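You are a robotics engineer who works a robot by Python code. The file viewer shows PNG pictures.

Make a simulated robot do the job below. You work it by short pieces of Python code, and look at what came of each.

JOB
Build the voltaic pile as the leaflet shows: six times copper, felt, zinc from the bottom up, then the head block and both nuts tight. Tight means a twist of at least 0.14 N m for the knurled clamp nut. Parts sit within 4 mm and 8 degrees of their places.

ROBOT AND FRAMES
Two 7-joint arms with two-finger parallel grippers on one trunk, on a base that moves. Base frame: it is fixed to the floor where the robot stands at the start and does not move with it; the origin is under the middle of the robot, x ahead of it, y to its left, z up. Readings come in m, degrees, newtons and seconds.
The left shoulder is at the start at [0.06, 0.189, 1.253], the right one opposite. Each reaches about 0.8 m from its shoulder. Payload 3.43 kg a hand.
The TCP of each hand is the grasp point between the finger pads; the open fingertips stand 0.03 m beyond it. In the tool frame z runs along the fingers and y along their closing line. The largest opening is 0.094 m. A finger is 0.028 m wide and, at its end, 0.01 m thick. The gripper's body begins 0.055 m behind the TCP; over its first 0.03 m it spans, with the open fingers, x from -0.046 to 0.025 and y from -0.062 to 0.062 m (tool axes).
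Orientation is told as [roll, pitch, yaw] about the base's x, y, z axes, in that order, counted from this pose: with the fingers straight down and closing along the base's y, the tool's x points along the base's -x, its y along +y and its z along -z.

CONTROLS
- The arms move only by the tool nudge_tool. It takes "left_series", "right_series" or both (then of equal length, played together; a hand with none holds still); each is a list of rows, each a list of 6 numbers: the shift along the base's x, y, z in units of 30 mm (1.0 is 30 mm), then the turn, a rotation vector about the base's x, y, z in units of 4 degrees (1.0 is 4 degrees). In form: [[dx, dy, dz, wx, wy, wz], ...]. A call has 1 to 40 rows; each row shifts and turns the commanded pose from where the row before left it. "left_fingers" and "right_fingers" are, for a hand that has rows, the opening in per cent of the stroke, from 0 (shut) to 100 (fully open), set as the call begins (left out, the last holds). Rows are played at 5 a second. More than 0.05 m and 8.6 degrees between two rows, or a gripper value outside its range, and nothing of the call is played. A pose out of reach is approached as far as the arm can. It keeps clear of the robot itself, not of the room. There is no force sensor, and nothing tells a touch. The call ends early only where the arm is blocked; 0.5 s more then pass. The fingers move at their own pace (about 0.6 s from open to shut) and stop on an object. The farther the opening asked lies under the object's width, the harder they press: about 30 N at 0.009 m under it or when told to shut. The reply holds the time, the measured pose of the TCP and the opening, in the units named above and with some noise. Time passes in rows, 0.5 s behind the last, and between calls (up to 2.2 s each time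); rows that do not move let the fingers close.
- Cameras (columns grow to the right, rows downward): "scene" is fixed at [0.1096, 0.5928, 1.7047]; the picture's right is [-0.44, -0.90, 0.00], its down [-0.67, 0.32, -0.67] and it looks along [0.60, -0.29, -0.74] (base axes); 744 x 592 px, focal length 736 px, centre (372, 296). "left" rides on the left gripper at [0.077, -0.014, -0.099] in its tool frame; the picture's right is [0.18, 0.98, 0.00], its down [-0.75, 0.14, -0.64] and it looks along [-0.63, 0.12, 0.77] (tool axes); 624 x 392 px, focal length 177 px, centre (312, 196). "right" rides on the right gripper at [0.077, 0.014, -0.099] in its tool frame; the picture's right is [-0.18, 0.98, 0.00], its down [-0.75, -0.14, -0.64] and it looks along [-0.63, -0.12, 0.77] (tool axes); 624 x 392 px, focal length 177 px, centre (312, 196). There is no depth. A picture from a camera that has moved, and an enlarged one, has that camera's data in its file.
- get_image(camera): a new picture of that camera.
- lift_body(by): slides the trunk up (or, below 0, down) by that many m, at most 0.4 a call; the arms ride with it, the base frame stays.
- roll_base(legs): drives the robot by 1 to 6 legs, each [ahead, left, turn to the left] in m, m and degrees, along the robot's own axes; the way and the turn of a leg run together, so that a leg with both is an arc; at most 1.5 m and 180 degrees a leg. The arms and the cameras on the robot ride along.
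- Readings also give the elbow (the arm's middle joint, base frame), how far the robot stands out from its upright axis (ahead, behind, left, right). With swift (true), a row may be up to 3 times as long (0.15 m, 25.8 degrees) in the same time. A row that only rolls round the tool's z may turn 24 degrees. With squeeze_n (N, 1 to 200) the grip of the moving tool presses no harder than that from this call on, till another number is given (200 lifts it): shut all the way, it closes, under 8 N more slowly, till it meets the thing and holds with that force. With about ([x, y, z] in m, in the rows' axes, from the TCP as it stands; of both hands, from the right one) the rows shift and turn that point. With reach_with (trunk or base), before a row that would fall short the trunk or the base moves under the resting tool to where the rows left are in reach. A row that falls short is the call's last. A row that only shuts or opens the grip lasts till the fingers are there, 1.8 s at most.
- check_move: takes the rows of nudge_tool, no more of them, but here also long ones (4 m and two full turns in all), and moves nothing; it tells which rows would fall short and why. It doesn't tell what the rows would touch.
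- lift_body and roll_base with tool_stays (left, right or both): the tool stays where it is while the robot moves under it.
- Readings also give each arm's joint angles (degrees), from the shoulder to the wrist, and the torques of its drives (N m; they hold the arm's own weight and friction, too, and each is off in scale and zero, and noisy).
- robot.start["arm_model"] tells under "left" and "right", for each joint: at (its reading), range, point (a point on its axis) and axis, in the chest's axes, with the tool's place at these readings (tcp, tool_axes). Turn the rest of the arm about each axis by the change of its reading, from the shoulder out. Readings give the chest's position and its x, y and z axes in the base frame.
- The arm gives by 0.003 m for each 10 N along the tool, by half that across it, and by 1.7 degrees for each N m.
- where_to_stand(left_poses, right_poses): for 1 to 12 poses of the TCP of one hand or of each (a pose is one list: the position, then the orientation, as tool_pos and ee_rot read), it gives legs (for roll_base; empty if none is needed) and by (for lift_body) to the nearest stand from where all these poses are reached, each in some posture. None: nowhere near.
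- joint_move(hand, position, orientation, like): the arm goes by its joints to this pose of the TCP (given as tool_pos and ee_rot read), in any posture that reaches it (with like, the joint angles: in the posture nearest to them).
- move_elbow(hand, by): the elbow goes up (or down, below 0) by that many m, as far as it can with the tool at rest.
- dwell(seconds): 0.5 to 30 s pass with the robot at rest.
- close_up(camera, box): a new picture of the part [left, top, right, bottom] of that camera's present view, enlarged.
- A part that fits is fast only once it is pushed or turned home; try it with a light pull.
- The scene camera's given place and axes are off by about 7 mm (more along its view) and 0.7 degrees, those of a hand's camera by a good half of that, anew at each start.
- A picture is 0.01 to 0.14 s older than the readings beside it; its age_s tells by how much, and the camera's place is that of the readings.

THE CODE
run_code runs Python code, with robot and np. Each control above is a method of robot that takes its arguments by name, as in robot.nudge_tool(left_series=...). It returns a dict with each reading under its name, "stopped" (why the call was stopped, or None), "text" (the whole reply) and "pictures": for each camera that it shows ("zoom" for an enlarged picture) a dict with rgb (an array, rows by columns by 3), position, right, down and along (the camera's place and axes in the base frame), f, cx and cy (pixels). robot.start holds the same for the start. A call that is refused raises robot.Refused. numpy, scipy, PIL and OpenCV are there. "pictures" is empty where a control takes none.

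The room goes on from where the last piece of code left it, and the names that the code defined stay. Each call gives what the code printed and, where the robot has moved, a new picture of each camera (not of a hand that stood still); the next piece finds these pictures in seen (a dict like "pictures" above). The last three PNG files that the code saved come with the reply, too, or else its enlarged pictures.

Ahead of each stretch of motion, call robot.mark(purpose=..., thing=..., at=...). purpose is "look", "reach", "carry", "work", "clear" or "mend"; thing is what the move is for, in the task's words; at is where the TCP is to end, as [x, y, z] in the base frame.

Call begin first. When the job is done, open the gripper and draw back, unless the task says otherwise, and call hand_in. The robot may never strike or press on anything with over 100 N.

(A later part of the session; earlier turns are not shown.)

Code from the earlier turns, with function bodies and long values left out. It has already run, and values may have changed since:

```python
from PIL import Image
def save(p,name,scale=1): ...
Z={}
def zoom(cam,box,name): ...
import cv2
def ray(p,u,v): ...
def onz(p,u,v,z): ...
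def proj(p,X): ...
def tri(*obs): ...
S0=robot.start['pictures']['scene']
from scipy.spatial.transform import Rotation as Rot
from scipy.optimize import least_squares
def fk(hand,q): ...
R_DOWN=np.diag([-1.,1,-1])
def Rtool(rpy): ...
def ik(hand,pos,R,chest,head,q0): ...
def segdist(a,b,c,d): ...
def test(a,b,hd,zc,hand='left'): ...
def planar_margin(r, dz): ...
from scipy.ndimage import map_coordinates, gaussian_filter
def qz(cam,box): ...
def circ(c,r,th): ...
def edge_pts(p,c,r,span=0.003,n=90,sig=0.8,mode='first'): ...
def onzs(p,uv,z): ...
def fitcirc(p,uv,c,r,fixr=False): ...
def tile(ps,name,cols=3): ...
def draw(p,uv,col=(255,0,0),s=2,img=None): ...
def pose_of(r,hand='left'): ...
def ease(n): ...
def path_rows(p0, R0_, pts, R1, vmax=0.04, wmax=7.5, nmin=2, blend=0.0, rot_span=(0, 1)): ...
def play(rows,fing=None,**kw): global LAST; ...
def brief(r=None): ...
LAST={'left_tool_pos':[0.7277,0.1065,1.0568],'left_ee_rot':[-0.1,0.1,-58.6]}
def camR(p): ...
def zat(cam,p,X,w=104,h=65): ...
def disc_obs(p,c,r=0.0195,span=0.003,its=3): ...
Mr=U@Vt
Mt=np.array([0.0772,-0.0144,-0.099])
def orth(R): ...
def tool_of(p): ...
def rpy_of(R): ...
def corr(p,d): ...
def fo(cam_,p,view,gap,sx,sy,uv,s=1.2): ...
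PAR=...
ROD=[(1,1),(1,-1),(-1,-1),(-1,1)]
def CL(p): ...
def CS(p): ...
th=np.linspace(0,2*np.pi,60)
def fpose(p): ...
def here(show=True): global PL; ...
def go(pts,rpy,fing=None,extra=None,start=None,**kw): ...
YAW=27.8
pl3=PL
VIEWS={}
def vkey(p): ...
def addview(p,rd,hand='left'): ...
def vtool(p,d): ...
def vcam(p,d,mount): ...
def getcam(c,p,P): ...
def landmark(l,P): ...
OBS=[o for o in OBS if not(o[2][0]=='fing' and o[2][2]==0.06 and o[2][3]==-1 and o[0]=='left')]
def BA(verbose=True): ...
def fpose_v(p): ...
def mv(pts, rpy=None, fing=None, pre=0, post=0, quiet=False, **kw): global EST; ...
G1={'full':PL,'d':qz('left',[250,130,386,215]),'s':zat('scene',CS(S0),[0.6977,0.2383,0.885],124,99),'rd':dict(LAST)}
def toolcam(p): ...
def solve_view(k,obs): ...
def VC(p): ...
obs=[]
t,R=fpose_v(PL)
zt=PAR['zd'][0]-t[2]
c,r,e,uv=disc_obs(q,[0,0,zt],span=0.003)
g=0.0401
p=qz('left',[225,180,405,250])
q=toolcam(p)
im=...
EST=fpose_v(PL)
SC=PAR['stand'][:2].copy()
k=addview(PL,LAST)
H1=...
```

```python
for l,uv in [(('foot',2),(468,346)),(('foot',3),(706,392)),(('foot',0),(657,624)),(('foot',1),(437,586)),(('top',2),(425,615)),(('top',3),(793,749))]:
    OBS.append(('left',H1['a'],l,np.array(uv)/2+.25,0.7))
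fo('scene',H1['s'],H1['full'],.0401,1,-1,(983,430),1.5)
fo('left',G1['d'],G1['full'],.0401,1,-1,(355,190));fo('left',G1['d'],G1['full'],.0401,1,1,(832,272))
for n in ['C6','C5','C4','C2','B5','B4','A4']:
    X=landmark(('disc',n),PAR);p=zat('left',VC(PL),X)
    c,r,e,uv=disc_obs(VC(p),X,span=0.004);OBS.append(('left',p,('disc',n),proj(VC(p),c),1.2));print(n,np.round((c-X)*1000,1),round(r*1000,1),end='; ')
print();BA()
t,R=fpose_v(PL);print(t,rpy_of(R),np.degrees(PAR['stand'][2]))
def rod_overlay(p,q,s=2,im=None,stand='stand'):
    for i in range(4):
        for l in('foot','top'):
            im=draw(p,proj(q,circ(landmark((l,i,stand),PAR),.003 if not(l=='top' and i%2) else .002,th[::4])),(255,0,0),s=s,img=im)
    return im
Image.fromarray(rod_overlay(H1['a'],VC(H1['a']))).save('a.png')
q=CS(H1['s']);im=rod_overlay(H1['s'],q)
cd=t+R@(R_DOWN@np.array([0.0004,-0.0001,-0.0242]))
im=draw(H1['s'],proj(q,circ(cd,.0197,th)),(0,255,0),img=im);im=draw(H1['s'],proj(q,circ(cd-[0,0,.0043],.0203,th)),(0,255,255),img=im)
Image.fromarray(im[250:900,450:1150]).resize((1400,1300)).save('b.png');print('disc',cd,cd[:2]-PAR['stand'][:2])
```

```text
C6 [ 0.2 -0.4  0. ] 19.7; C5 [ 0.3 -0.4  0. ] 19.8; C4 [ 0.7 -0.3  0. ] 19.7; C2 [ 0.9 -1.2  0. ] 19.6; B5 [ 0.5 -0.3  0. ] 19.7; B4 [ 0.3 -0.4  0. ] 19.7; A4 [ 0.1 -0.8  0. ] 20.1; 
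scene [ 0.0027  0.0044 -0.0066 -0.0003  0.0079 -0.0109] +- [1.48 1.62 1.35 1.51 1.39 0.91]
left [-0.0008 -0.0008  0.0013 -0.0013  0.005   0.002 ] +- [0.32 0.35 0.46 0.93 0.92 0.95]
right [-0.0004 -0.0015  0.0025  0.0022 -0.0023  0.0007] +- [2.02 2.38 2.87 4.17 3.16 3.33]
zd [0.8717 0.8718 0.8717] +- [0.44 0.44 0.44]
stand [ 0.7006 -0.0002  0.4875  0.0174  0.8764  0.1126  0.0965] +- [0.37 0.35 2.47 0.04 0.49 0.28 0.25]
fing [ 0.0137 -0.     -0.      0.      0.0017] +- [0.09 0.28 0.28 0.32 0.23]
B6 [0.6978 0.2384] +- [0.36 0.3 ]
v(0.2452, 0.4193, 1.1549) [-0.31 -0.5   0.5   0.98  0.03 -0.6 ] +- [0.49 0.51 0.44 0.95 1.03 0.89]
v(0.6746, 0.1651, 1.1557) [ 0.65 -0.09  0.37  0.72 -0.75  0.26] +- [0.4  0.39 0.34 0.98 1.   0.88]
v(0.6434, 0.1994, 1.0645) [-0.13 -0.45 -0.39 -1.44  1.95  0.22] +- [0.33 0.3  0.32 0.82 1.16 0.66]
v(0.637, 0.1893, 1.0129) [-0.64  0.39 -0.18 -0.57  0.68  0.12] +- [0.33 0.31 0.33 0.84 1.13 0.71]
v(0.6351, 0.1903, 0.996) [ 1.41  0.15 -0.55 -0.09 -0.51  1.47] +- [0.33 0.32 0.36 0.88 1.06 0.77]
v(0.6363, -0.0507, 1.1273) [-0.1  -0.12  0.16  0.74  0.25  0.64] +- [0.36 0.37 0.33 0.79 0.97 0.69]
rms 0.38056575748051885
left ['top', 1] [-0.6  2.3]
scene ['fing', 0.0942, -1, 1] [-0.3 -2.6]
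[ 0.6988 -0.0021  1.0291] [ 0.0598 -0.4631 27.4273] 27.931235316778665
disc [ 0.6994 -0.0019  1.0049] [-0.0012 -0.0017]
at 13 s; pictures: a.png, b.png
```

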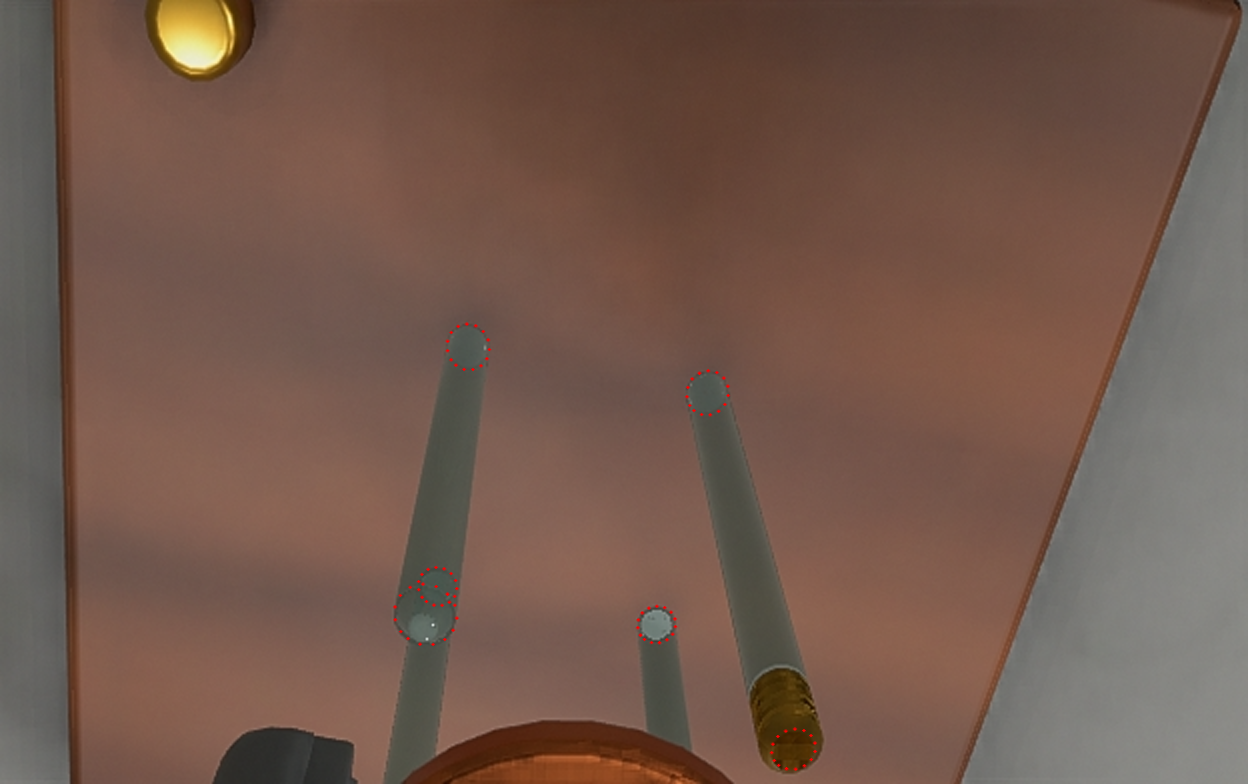

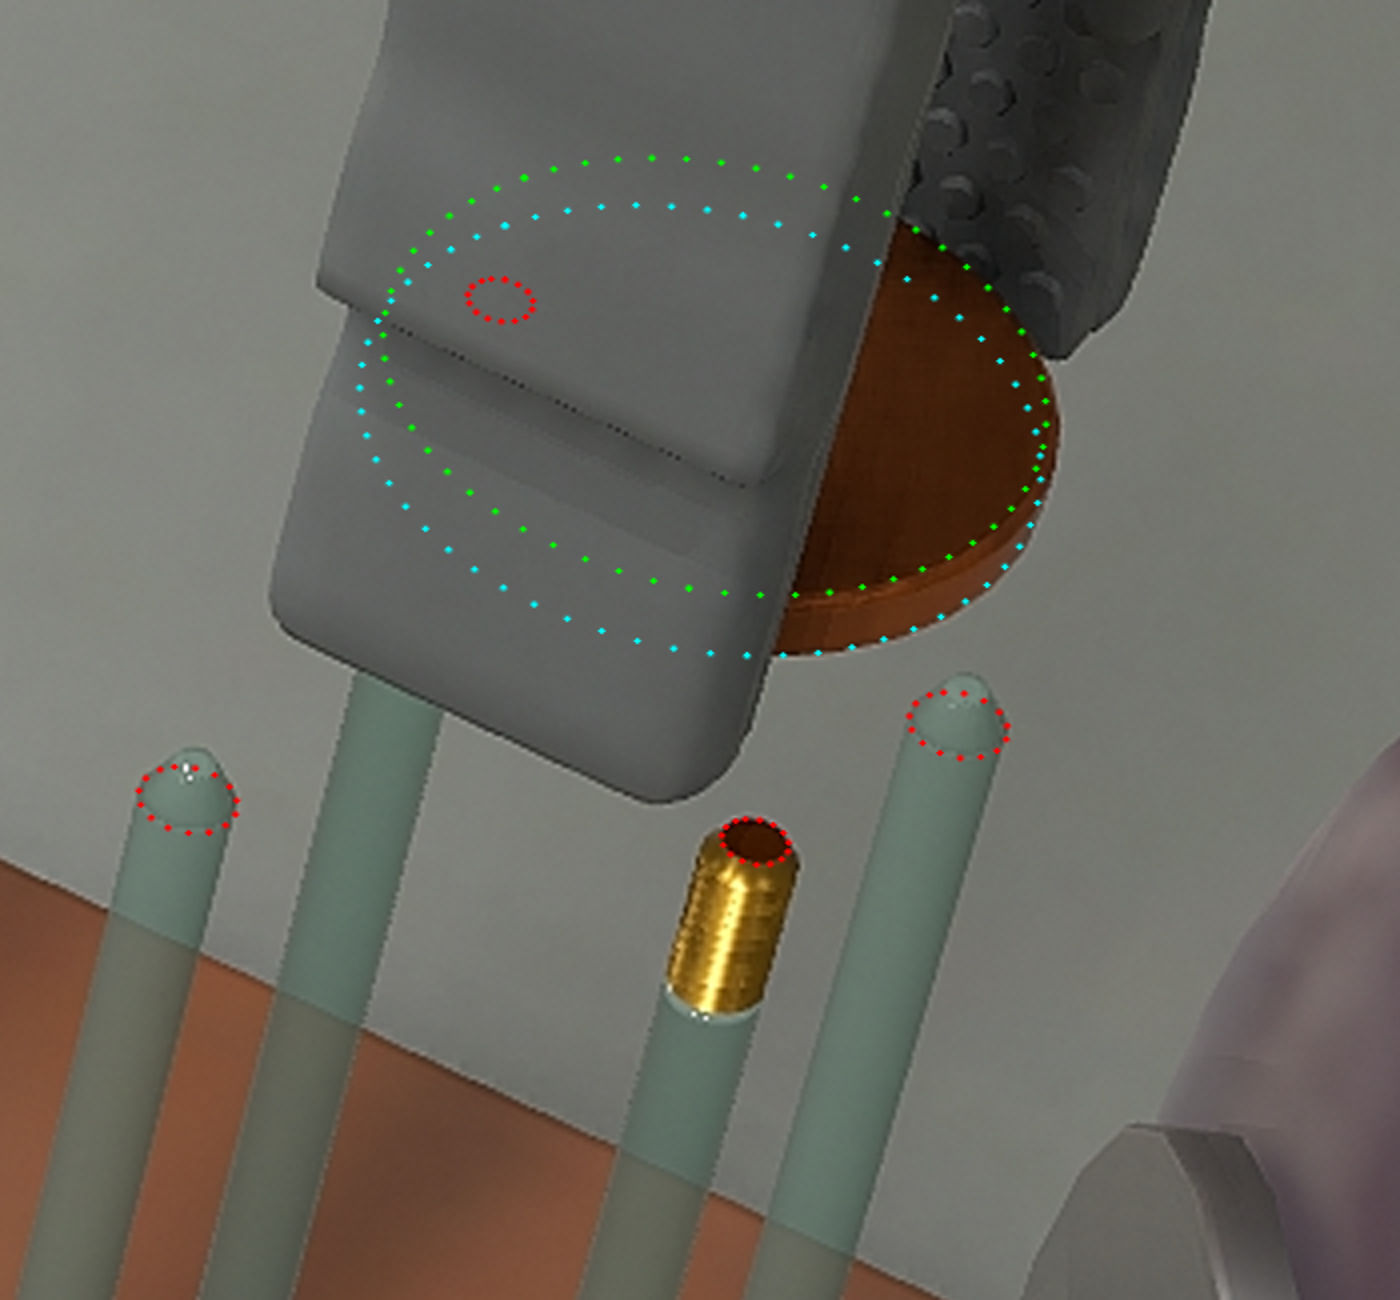

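```python
def S2W(L,s=None):
    s=PAR['stand'] if s is None else s;R=Rot.from_euler('z',s[2]).as_matrix();return np.asarray(L)@R.T+np.array([s[0],s[1],s[4]])
def W2S(X,s=None):
    s=PAR['stand'] if s is None else s;R=Rot.from_euler('z',s[2]).as_matrix();return (np.asarray(X)-np.array([s[0],s[1],s[4]]))@R
PLATE={'xm':-0.075,'ym':-0.075,'yp':0.075}
def stand_feats(campos):
    F=[] # local point, local outward (toward the red side) offset, tag
    c=W2S(campos);h=PAR['stand'][3]
    for x in np.arange(-0.066,0.05,0.004):
        F.append(([x,PLATE['ym']+PLATE.get('yms',0)*x,-0.0007],[0,1,0],'ym'));F.append(([x,PLATE['yp']+PLATE.get('yps',0)*x,-0.0007],[0,-1,0],'yp'))
    for y in np.arange(-0.066,0.067,0.004): F.append(([PLATE['xm']+PLATE.get('xms',0)*y,y,-0.002],[1,0,0],'xm'))
    for i,sides in((2,(-1,)),(3,(1,-1))):
        rc=np.array(ROD[i])*h;d=rc-c[:2];D=np.linalg.norm(d);d/=D;n=np.array([-d[1],d[0]])
        for sd in sides:
            nn=sd*n*np.sqrt(1-(.003/D)**2)-d*.003/D
            for z in np.arange(0.004,0.093,0.003): F.append((np.r_[rc+nn*RR,z],np.r_[nn,0],'rod%d%+d'%(i,sd)))
        for a in np.radians(np.arange(-70,71,10)):
            nn=-d*np.cos(a)+n*np.sin(a);F.append((np.r_[rc+nn*RR,0.0],np.r_[nn,0],'foot%d'%i))
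    return np.array([f[0] for f in F]),np.array([f[1] for f in F],float),np.array([f[2] for f in F])
RR=0.0029
def find_edges(p,q,L,N,T,rng):
    im=gaussian_filter(p['rgb'].astype(float),(0.8,0.8,0));ch=(im[...,0]-im[...,1])/(im.sum(2)+30)*100
    a=proj(q,S2W(L));b=proj(q,S2W(L+N*0.0005))
    tg=np.array([[0,0,1.] if t.startswith('rod') else np.cross([0,0,1.],n) for t,n in zip(T,N)])
    e=proj(q,S2W(L+tg*0.0005))-a;e/=np.linalg.norm(e,axis=1)[:,None];n=np.c_[-e[:,1],e[:,0]];n*=np.sign(((b-a)*n).sum(1))[:,None]
    s=np.arange(-rng,rng+.01,.25);out=[]
    for i in range(len(L)):
        if not(rng+2<a[i,0]<im.shape[1]-rng-2 and rng+2<a[i,1]<im.shape[0]-rng-2): continue
        pr=np.mean([map_coordinates(ch,[a[i,1]+n[i,1]*s+e[i,1]*o-.5,a[i,0]+n[i,0]*s+e[i,0]*o-.5],order=1) for o in((-2,-1,0,1,2) if not T[i].startswith('foot') else (0,))],0)
        g=np.gradient(pr)*4;j=int(np.argmax(g))
        if j<6 or j>len(s)-7 or g[j]<0.8: continue
        w=np.clip(g[j-6:j+7]-0.4*g[j],0,None);sj=(w*s[j-6:j+7]).sum()/w.sum()
        out.append((i,a[i]+n[i]*sj,n[i],sj))
    return out
def stand_zooms():
    q=VC(PL);ps=[]
    for Lc in([-0.055,-0.05,0],[-0.055,0.05,0],[-0.0174,0,0.04],[0.0,-0.06,0],[0.0,0.06,0]):
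        ps.append(zat('left',q,S2W(Lc),136,85))
    return ps
def track_stand(ps=None,show=False,name='a.png'):
    k=addview(PL,LAST);v=VIEWS[k];ps=ps or stand_zooms()
    for rng in(12,5,3):
        L,N,T=stand_feats(VC(PL)['position']);W=S2W(L);E=[find_edges(p,VC(p),L,N,T,rng) for p in ps]
        D=[(p,W[[x[0] for x in e]],np.array([x[1] for x in e]),np.array([x[2] for x in e]),T[[x[0] for x in e]]) for p,e in zip(ps,E) if len(e)]
        def res(d):
            o=[((proj(vcam(p,d,PAR['left']),X)-uv)*n).sum(1)/1.0 for p,X,uv,n,_ in D]+[d/np.r_[[.0006]*3,[.0015]*3]]
            t,R=vtool(v['p'],d);o+=[(t-v['read'][0])/.0007,Rot.from_matrix(R@v['read'][1].T).as_rotvec()/.0017]
            return np.concatenate(o)
        PAR[k]=least_squares(res,PAR[k],loss='cauchy',f_scale=1.0 if rng<12 else 3,x_scale=0.001).x
    r=res(PAR[k])[:-12];tg=np.concatenate([d[4] for d in D])
    if show:
        print({t:(int((tg==t).sum()),round(float(np.median(r[tg==t])),2)) for t in sorted(set(tg))})
        tile([draw(p,uv,s=1) for p,X,uv,n,_ in D],name,2)
    t,R=fpose_v(PL)
    print('  track n',len(r),'med',np.median(np.abs(r)).round(2),'corr',np.round(PAR[k]*1000,1),'| local mm',np.round(W2S(t)*1000,2),'rpy',np.round(rpy_of(R),2))
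    return t,R
kH=vkey(PL);d0=PAR[kH].copy();HZ=stand_zooms()
for rng in(16,6,3):
    L,N,T=stand_feats(VC(PL)['position']);pts={}
    for p in HZ:
        for i,uv,n,s in find_edges(p,VC(p),L,N,T,rng):
            pts.setdefault(T[i],[]).append(W2S(onz(VC(p),*uv,PAR['stand'][4]+L[i,2])) if not T[i].startswith(('rod','foot')) else s)
    for tname,ax in(('xm',0),('ym',1),('yp',1)):
        A=np.array(pts[tname]);co=np.polyfit(A[:,1-ax],A[:,ax],1);PLATE[tname]=co[1];PLATE[tname+'s']=co[0]
    print(PLATE,{t:(len(v),np.round(np.median(v),2)) for t,v in pts.items() if t[0] in'rf'})
track_stand(HZ,show=True)
print(d0*1000)
```

```text
{'xm': np.float64(-0.07460911552117039), 'ym': np.float64(-0.0743046042754451), 'yp': np.float64(0.07408408087703874), 'xms': np.float64(-0.00022332071142707157), 'yms': np.float64(0.0005762186631683427), 'yps': np.float64(0.0002876494716420808)} {np.str_('foot2'): (71, np.float64(-0.22)), np.str_('rod2-1'): (103, np.float64(0.14)), np.str_('rod3+1'): (88, np.float64(-0.43)), np.str_('rod3-1'): (104, np.float64(0.53)), np.str_('foot3'): (60, np.float64(-0.11))}
{'xm': np.float64(-0.07460812134364313), 'ym': np.float64(-0.07430472960553922), 'yp': np.float64(0.07408245203404804), 'xms': np.float64(-0.00022034096625160254), 'yms': np.float64(0.0005879006204366345), 'yps': np.float64(0.00029395973353733043)} {np.str_('rod2-1'): (115, np.float64(0.14)), np.str_('foot2'): (75, np.float64(-0.22)), np.str_('rod3+1'): (99, np.float64(-0.43)), np.str_('rod3-1'): (106, np.float64(0.53)), np.str_('foot3'): (60, np.float64(-0.11))}
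{'xm': np.float64(-0.07460824368796977), 'ym': np.float64(-0.07430499510927684), 'yp': np.float64(0.07408313201427572), 'xms': np.float64(-0.00022554623727678584), 'yms': np.float64(0.0005879803738880509), 'yps': np.float64(0.00035519114202476866)} {np.str_('rod2-1'): (117, np.float64(0.14)), np.str_('foot2'): (75, np.float64(-0.22)), np.str_('rod3+1'): (101, np.float64(-0.44)), np.str_('rod3-1'): (107, np.float64(0.53)), np.str_('foot3'): (60, np.float64(-0.11))}
{np.str_('foot2'): (75, 0.04), np.str_('foot3'): (60, 0.01), np.str_('rod2-1'): (116, 0.08), np.str_('rod3+1'): (102, 0.05), np.str_('rod3-1'): (107, -0.18), np.str_('xm'): (48, 0.22), np.str_('ym'): (61, -0.16), np.str_('yp'): (69, 0.07)}
  track n 638 med 0.11 corr [-0.3 -0.1  0.1  0.9 -0.8  0.6] | local mm [ -2.7   -0.77 152.66] rpy [ 0.04 -0.52 27.43]
[-0.0961 -0.1204  0.1594  0.7365  0.2524  0.64  ]
at 13 s; pictures: a.png
```

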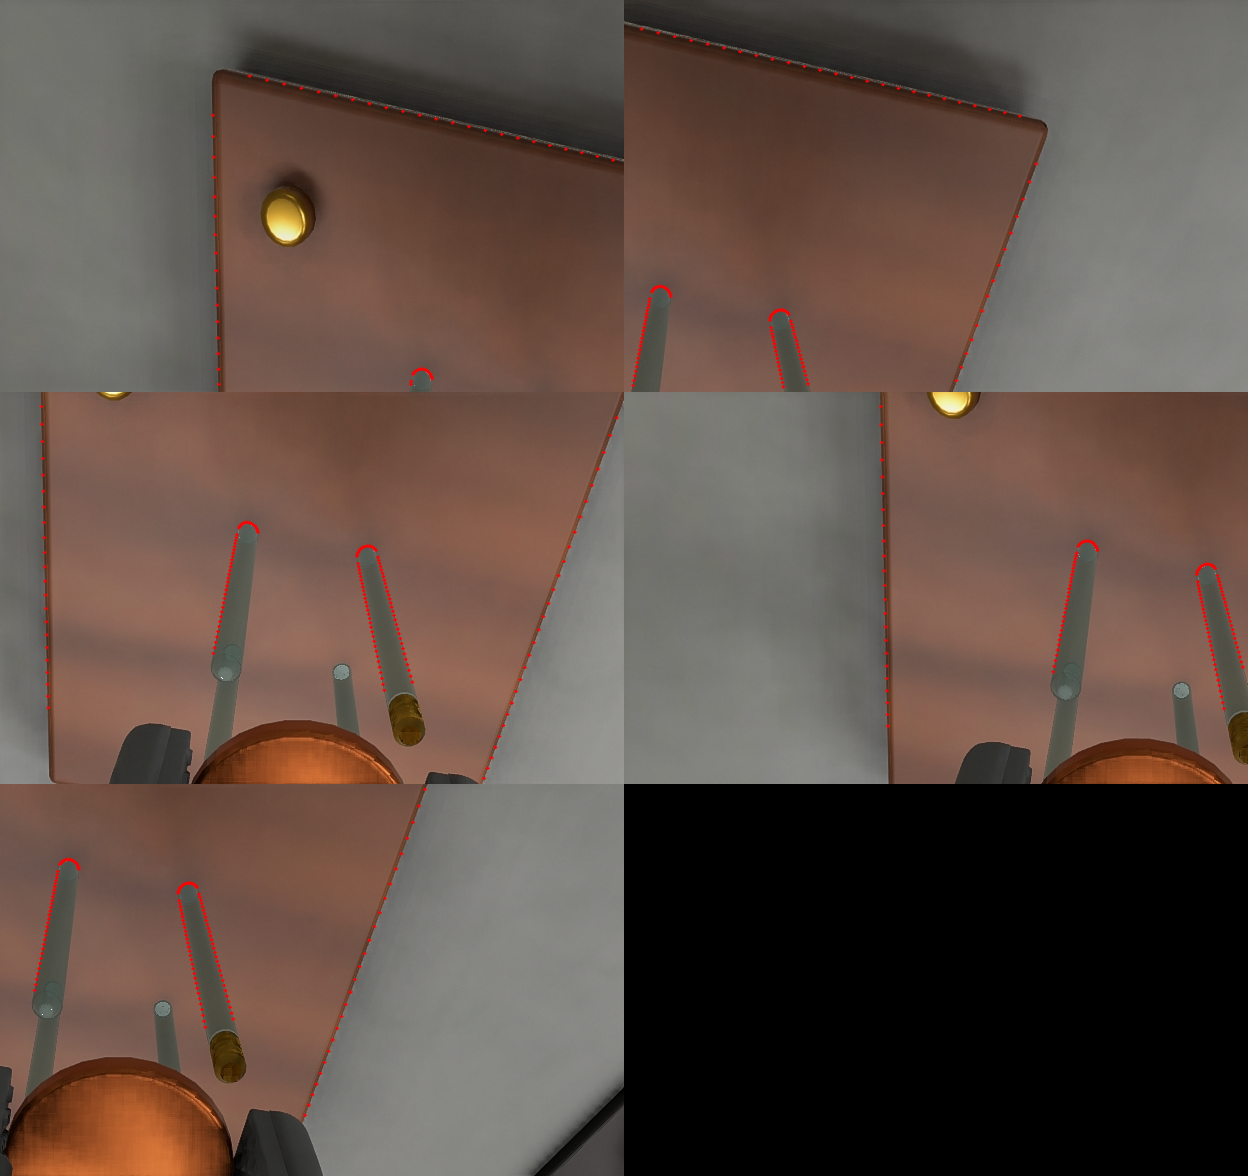

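```python
YAW=float(np.degrees(PAR['stand'][2]))
EST=fpose_v(PL)
mv([S2W([-0.0002,0,0.145])],[0,0,YAW],vmax=0.01)
here(False);EST=track_stand()
```

```text
t 13.9 pos [0.7013, -0.0002, 1.0211] rot [0.2, 0.2, 27.9] gap 0.0401 q [26.0, 28.3, 27.4, 97.8, 0.4, 26.7, 60.1] tau [-1.54, -16.2, -8.76, -4.45, -0.08, 0.09, -0.04] chest z 1.2522  
   rows 2 reading-target mm [ 0.8  0.1 -0.3]
  track n 615 med 0.11 corr [ 0.7 -0.6 -0.7 -0.9 -1.5  0. ] | local mm [  0.26  -0.34 145.1 ] rpy [ 0.17  0.19 27.92]
at 14 s; pictures: scene, left, 144_zoom.png, 145_zoom.png, 146_zoom.png
```

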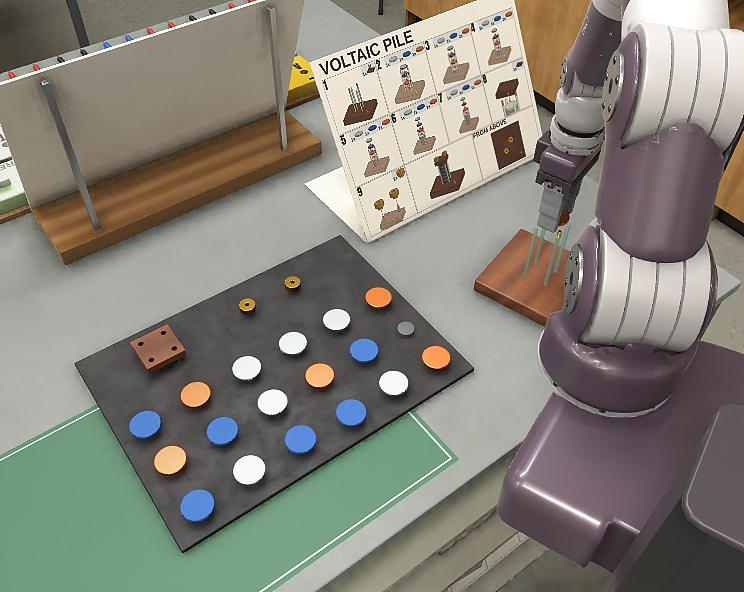

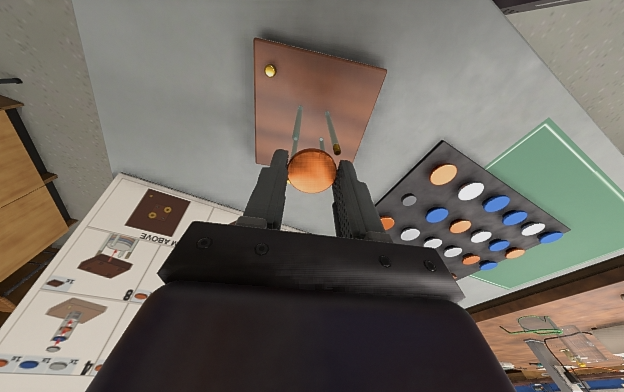

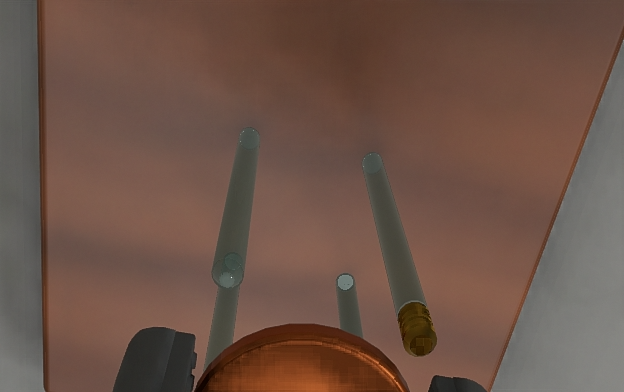

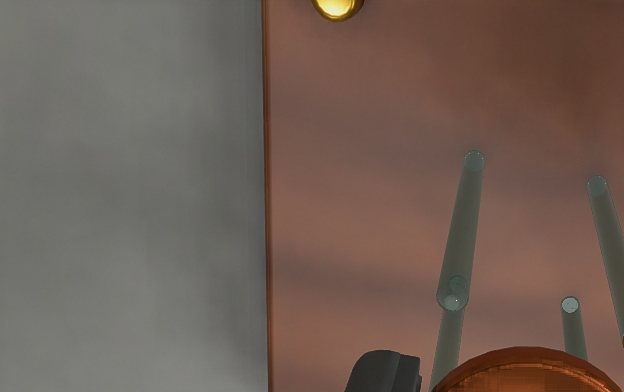

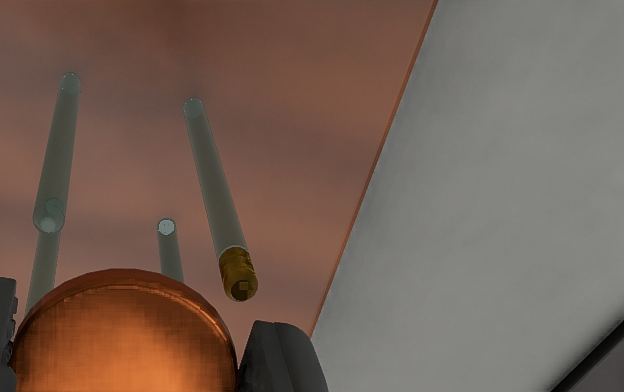

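```python
mv([S2W([-0.0002,0,0.108])],[0,0,YAW],vmax=0.010)
here(False);EST=track_stand()
a=qz('left',[250,120,386,205]);b=zat('scene',CS(S0),S2W([0,0,0.085]),124,99)
save(a,'a.png',2);save(b,'b.png',1.5)
```

```text
t 15.4 pos [0.7005, 0.002, 0.9853] rot [0.0, 0.1, 27.9] gap 0.0401 q [26.2, 32.9, 29.6, 95.7, 0.3, 21.8, 59.9] tau [-1.67, -18.52, -8.12, -3.69, -0.03, -0.06, -0.07] chest z 1.2522  
   rows 6 reading-target mm [0.  2.3 0.9]
  track n 436 med 0.14 corr [-0.4 -0.9  1.1 -0.4 -0.6  0.7] | local mm [  1.06   0.6  108.87] rpy [-0.06  0.05 27.93]
at 15 s; pictures: scene, left, a.png, b.png
```

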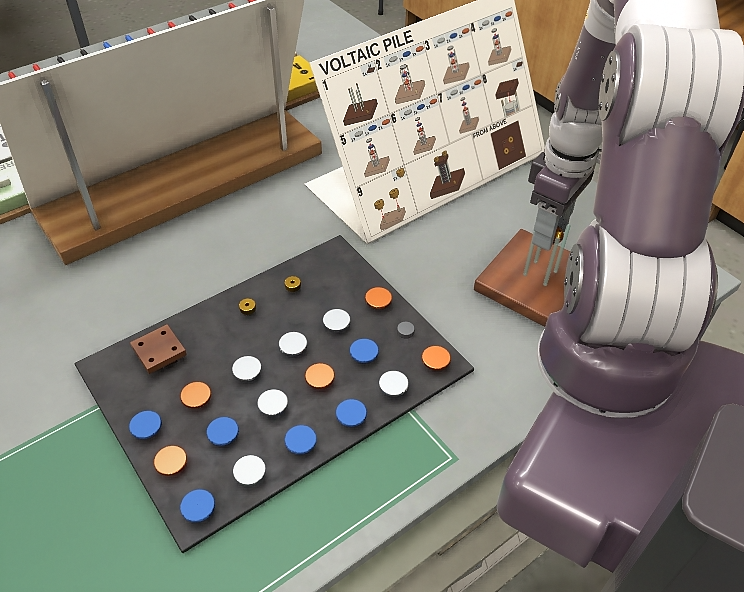

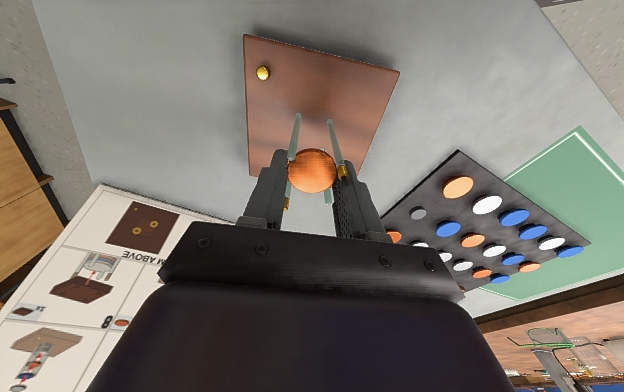

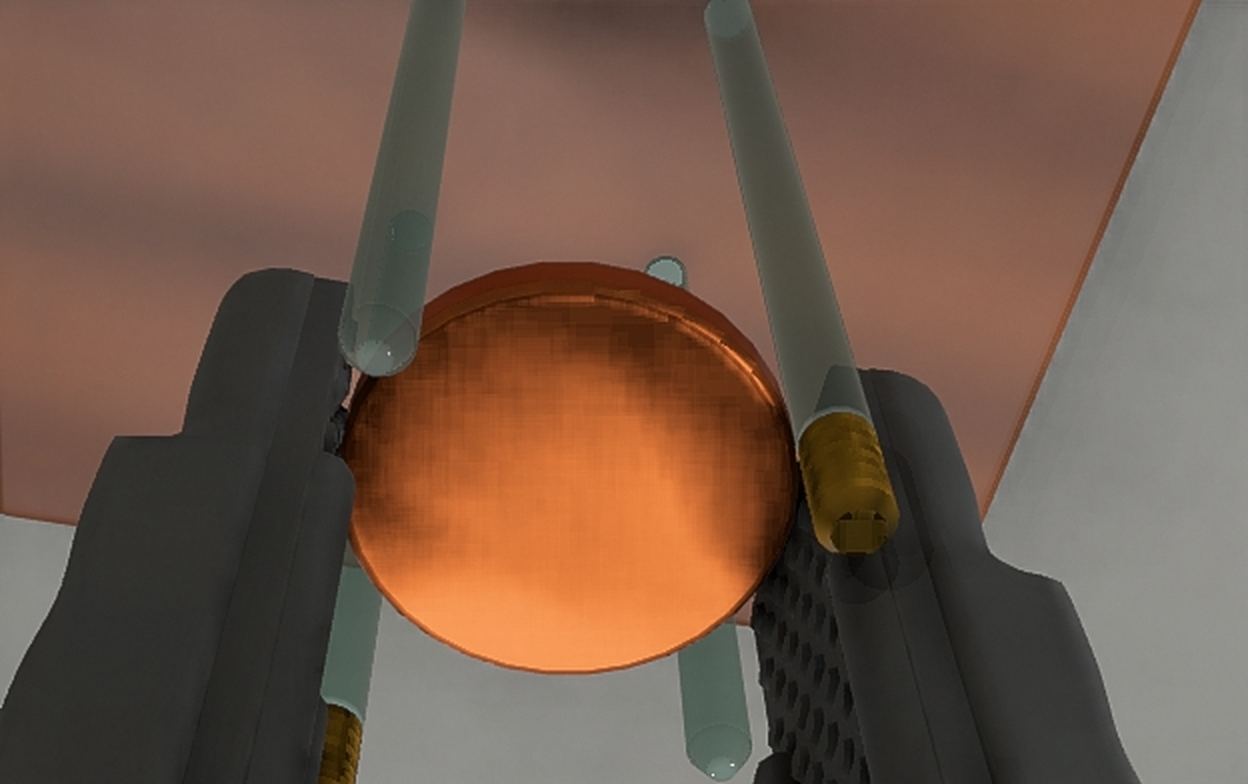

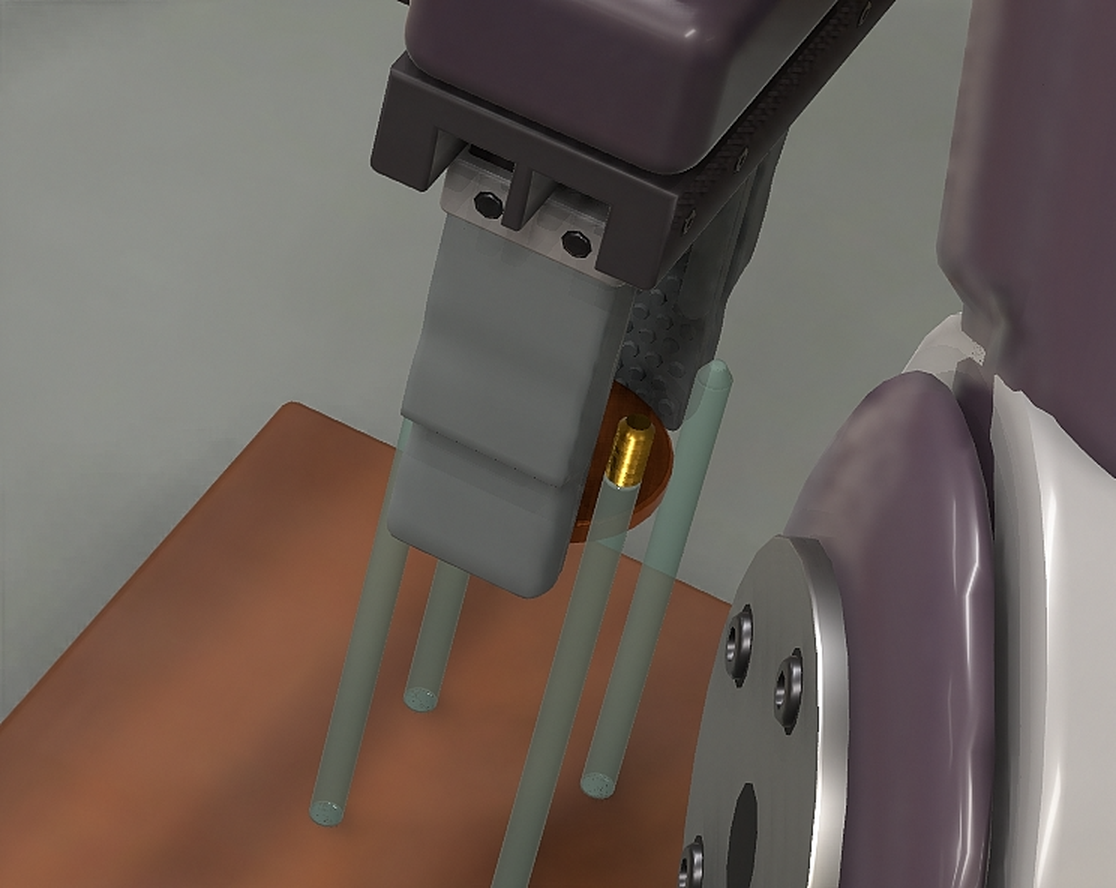

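```python
STREF=qz('scene',[470,205,594,304]) if False else Z['stand1']
def stand_shift():
    # shift of the stand in the scene camera, mm, by the plate's far corner and the first rod's foot
    p=qz('scene',[485,198,609,297]);o=[]
    for u,v in((218,192),(241,458),(30,400)):
        T=STREF['rgb'][v-22:v+22,u-22:u+22].astype(np.float32);I=p['rgb'][v-42:v+42,max(u-42,0):u+42].astype(np.float32)
        m=cv2.matchTemplate(I,T,cv2.TM_CCOEFF_NORMED);j,i=np.unravel_index(m.argmax(),m.shape)
        f=lambda a:0.5*(a[0]-a[2])/(a[0]-2*a[1]+a[2]) if len(a)==3 else 0
        du=i+f(m[j,max(i-1,0):i+2])+max(u-42,0)-(u-22);dv=j+f(m[max(j-1,0):j+2,i])-20
        o.append((np.round((onz(CS(p),u+du,v+dv,.8764)-onz(CS(p),u,v,.8764))[:2]*1000,2).tolist(),round(float(m.max()),2)))
    print('  stand shift mm',o[:2])
stand_shift()
mv([S2W([-0.0003,-0.0002,0.0612])],[0,0,YAW],vmax=0.012)
here(False);EST=track_stand();stand_shift()
a=qz('left',[235,120,411,250]);b=zat('scene',CS(S0),S2W([0,0,0.06]),124,99)
save(a,'a.png',2);save(b,'b.png',1.5)
```

```text
stand shift mm [([-0.0, -0.0], 1.0), ([0.0, -0.0], 0.99)]
t 17.1 pos [0.7006, 0.0016, 0.9365] rot [0.0, 0.1, 27.9] gap 0.0401 q [26.1, 40.1, 31.7, 91.4, 0.5, 16.7, 59.9] tau [-1.64, -18.16, -8.29, -3.68, -0.03, -0.07, -0.07] chest z 1.2522  
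   rows 6 reading-target mm [ 0.1  2.1 -1.1]
  track n 285 med 0.27 corr [ 0.5 -0.2  1.1 -2.9 -2.4  0.6] | local mm [ 0.23  1.14 60.69] rpy [-0.21  0.07 27.91]
  stand shift mm [([0.06, 0.12], 0.96), ([-0.01, -0.0], 0.97)]
at 17 s; pictures: scene, left, a.png, b.png
```

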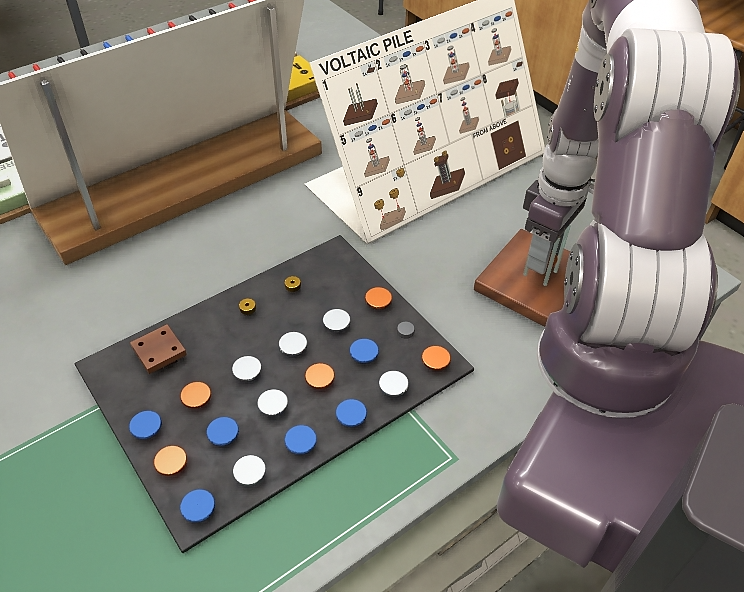

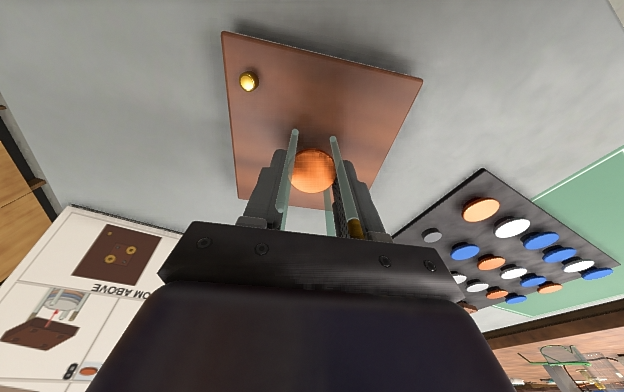

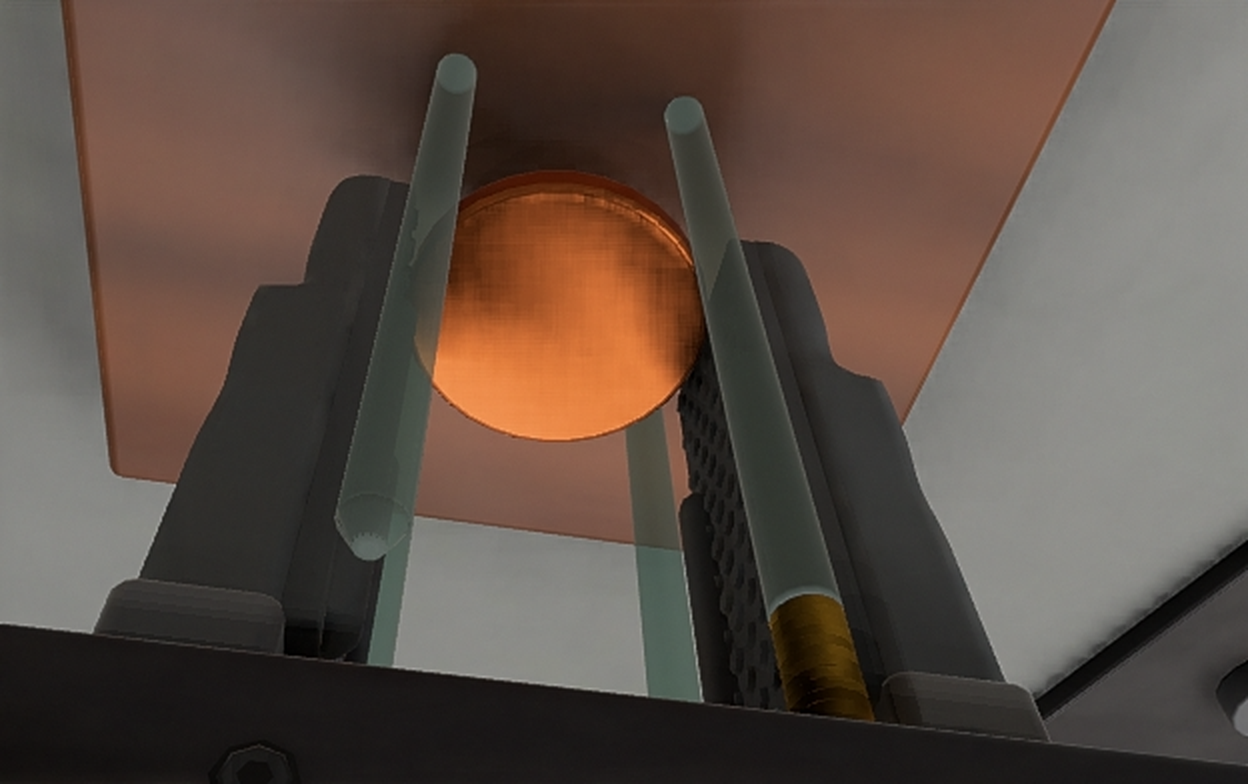

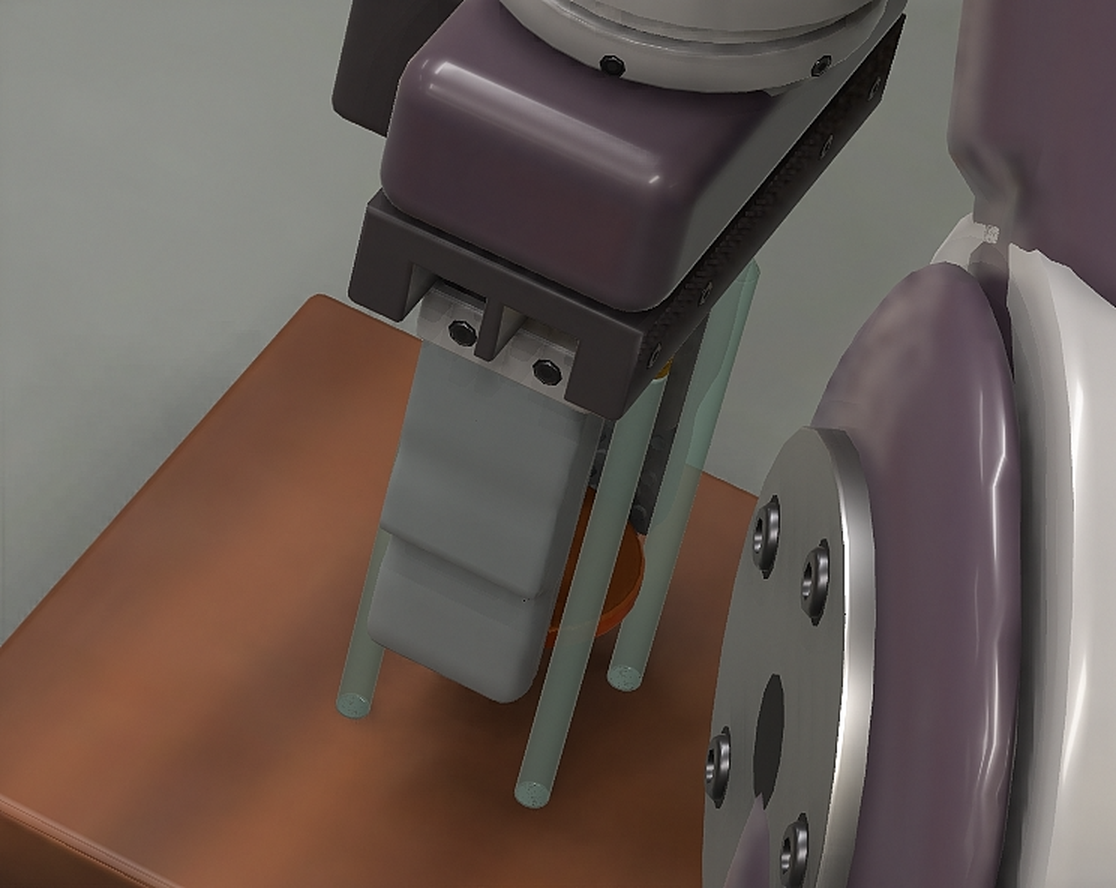

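```python
mv([S2W([-0.0002,0.0,0.0588])],[0,0,YAW],vmax=0.012,nmin=1)
robot.mark(purpose='clear',thing='copper disc 1',at=S2W([0,0,0.0588]).tolist())
mv([],fing=56,pre=1)
here(False);EST=track_stand();stand_shift()
a=qz('left',[250,90,386,175]);b=zat('scene',CS(S0),S2W([0,0,0.03]),124,99)
save(a,'a.png',2);save(b,'b.png',1.5)
c,r,e,uv=disc_obs(VC(a),S2W([0,0,0.0047]),span=0.003);print(W2S(c),r,np.median(np.abs(e)))
```

```text
t 17.7 pos [0.6997, -0.0004, 0.9336] rot [0.0, 0.1, 27.9] gap 0.0401 q [26.0, 40.4, 31.7, 91.2, 0.5, 16.6, 60.0] tau [-1.89, -18.01, -8.34, -3.79, -0.07, 0.05, -0.05] chest z 1.2522  
   rows 1 reading-target mm [-0.8 -0.1 -1.6]
t 18.2 pos [0.7, -0.0008, 0.9334] rot [0.2, -0.2, 27.9] gap 0.0529 q [25.7, 40.5, 31.6, 91.0, -1.2, 16.9, 61.9] tau [-1.96, -18.14, -8.01, -3.45, -0.08, -0.02, -0.07] chest z 1.2522  
   rows 1 reading-target mm [-0.5 -0.5 -1.8]
  track n 324 med 0.34 corr [-0.   0.1 -0.9 -0.2  0.2 -0.3] | local mm [-0.12 -0.33 58.95] rpy [ 0.23 -0.2  27.93]
  stand shift mm [([-0.0, -0.01], 1.0), ([-0.02, 0.06], 0.72)]
[0.0004 0.0001 0.0047] 0.019446546211654238 0.04929207570773461
at 18 s; pictures: scene, left, a.png, b.png
```

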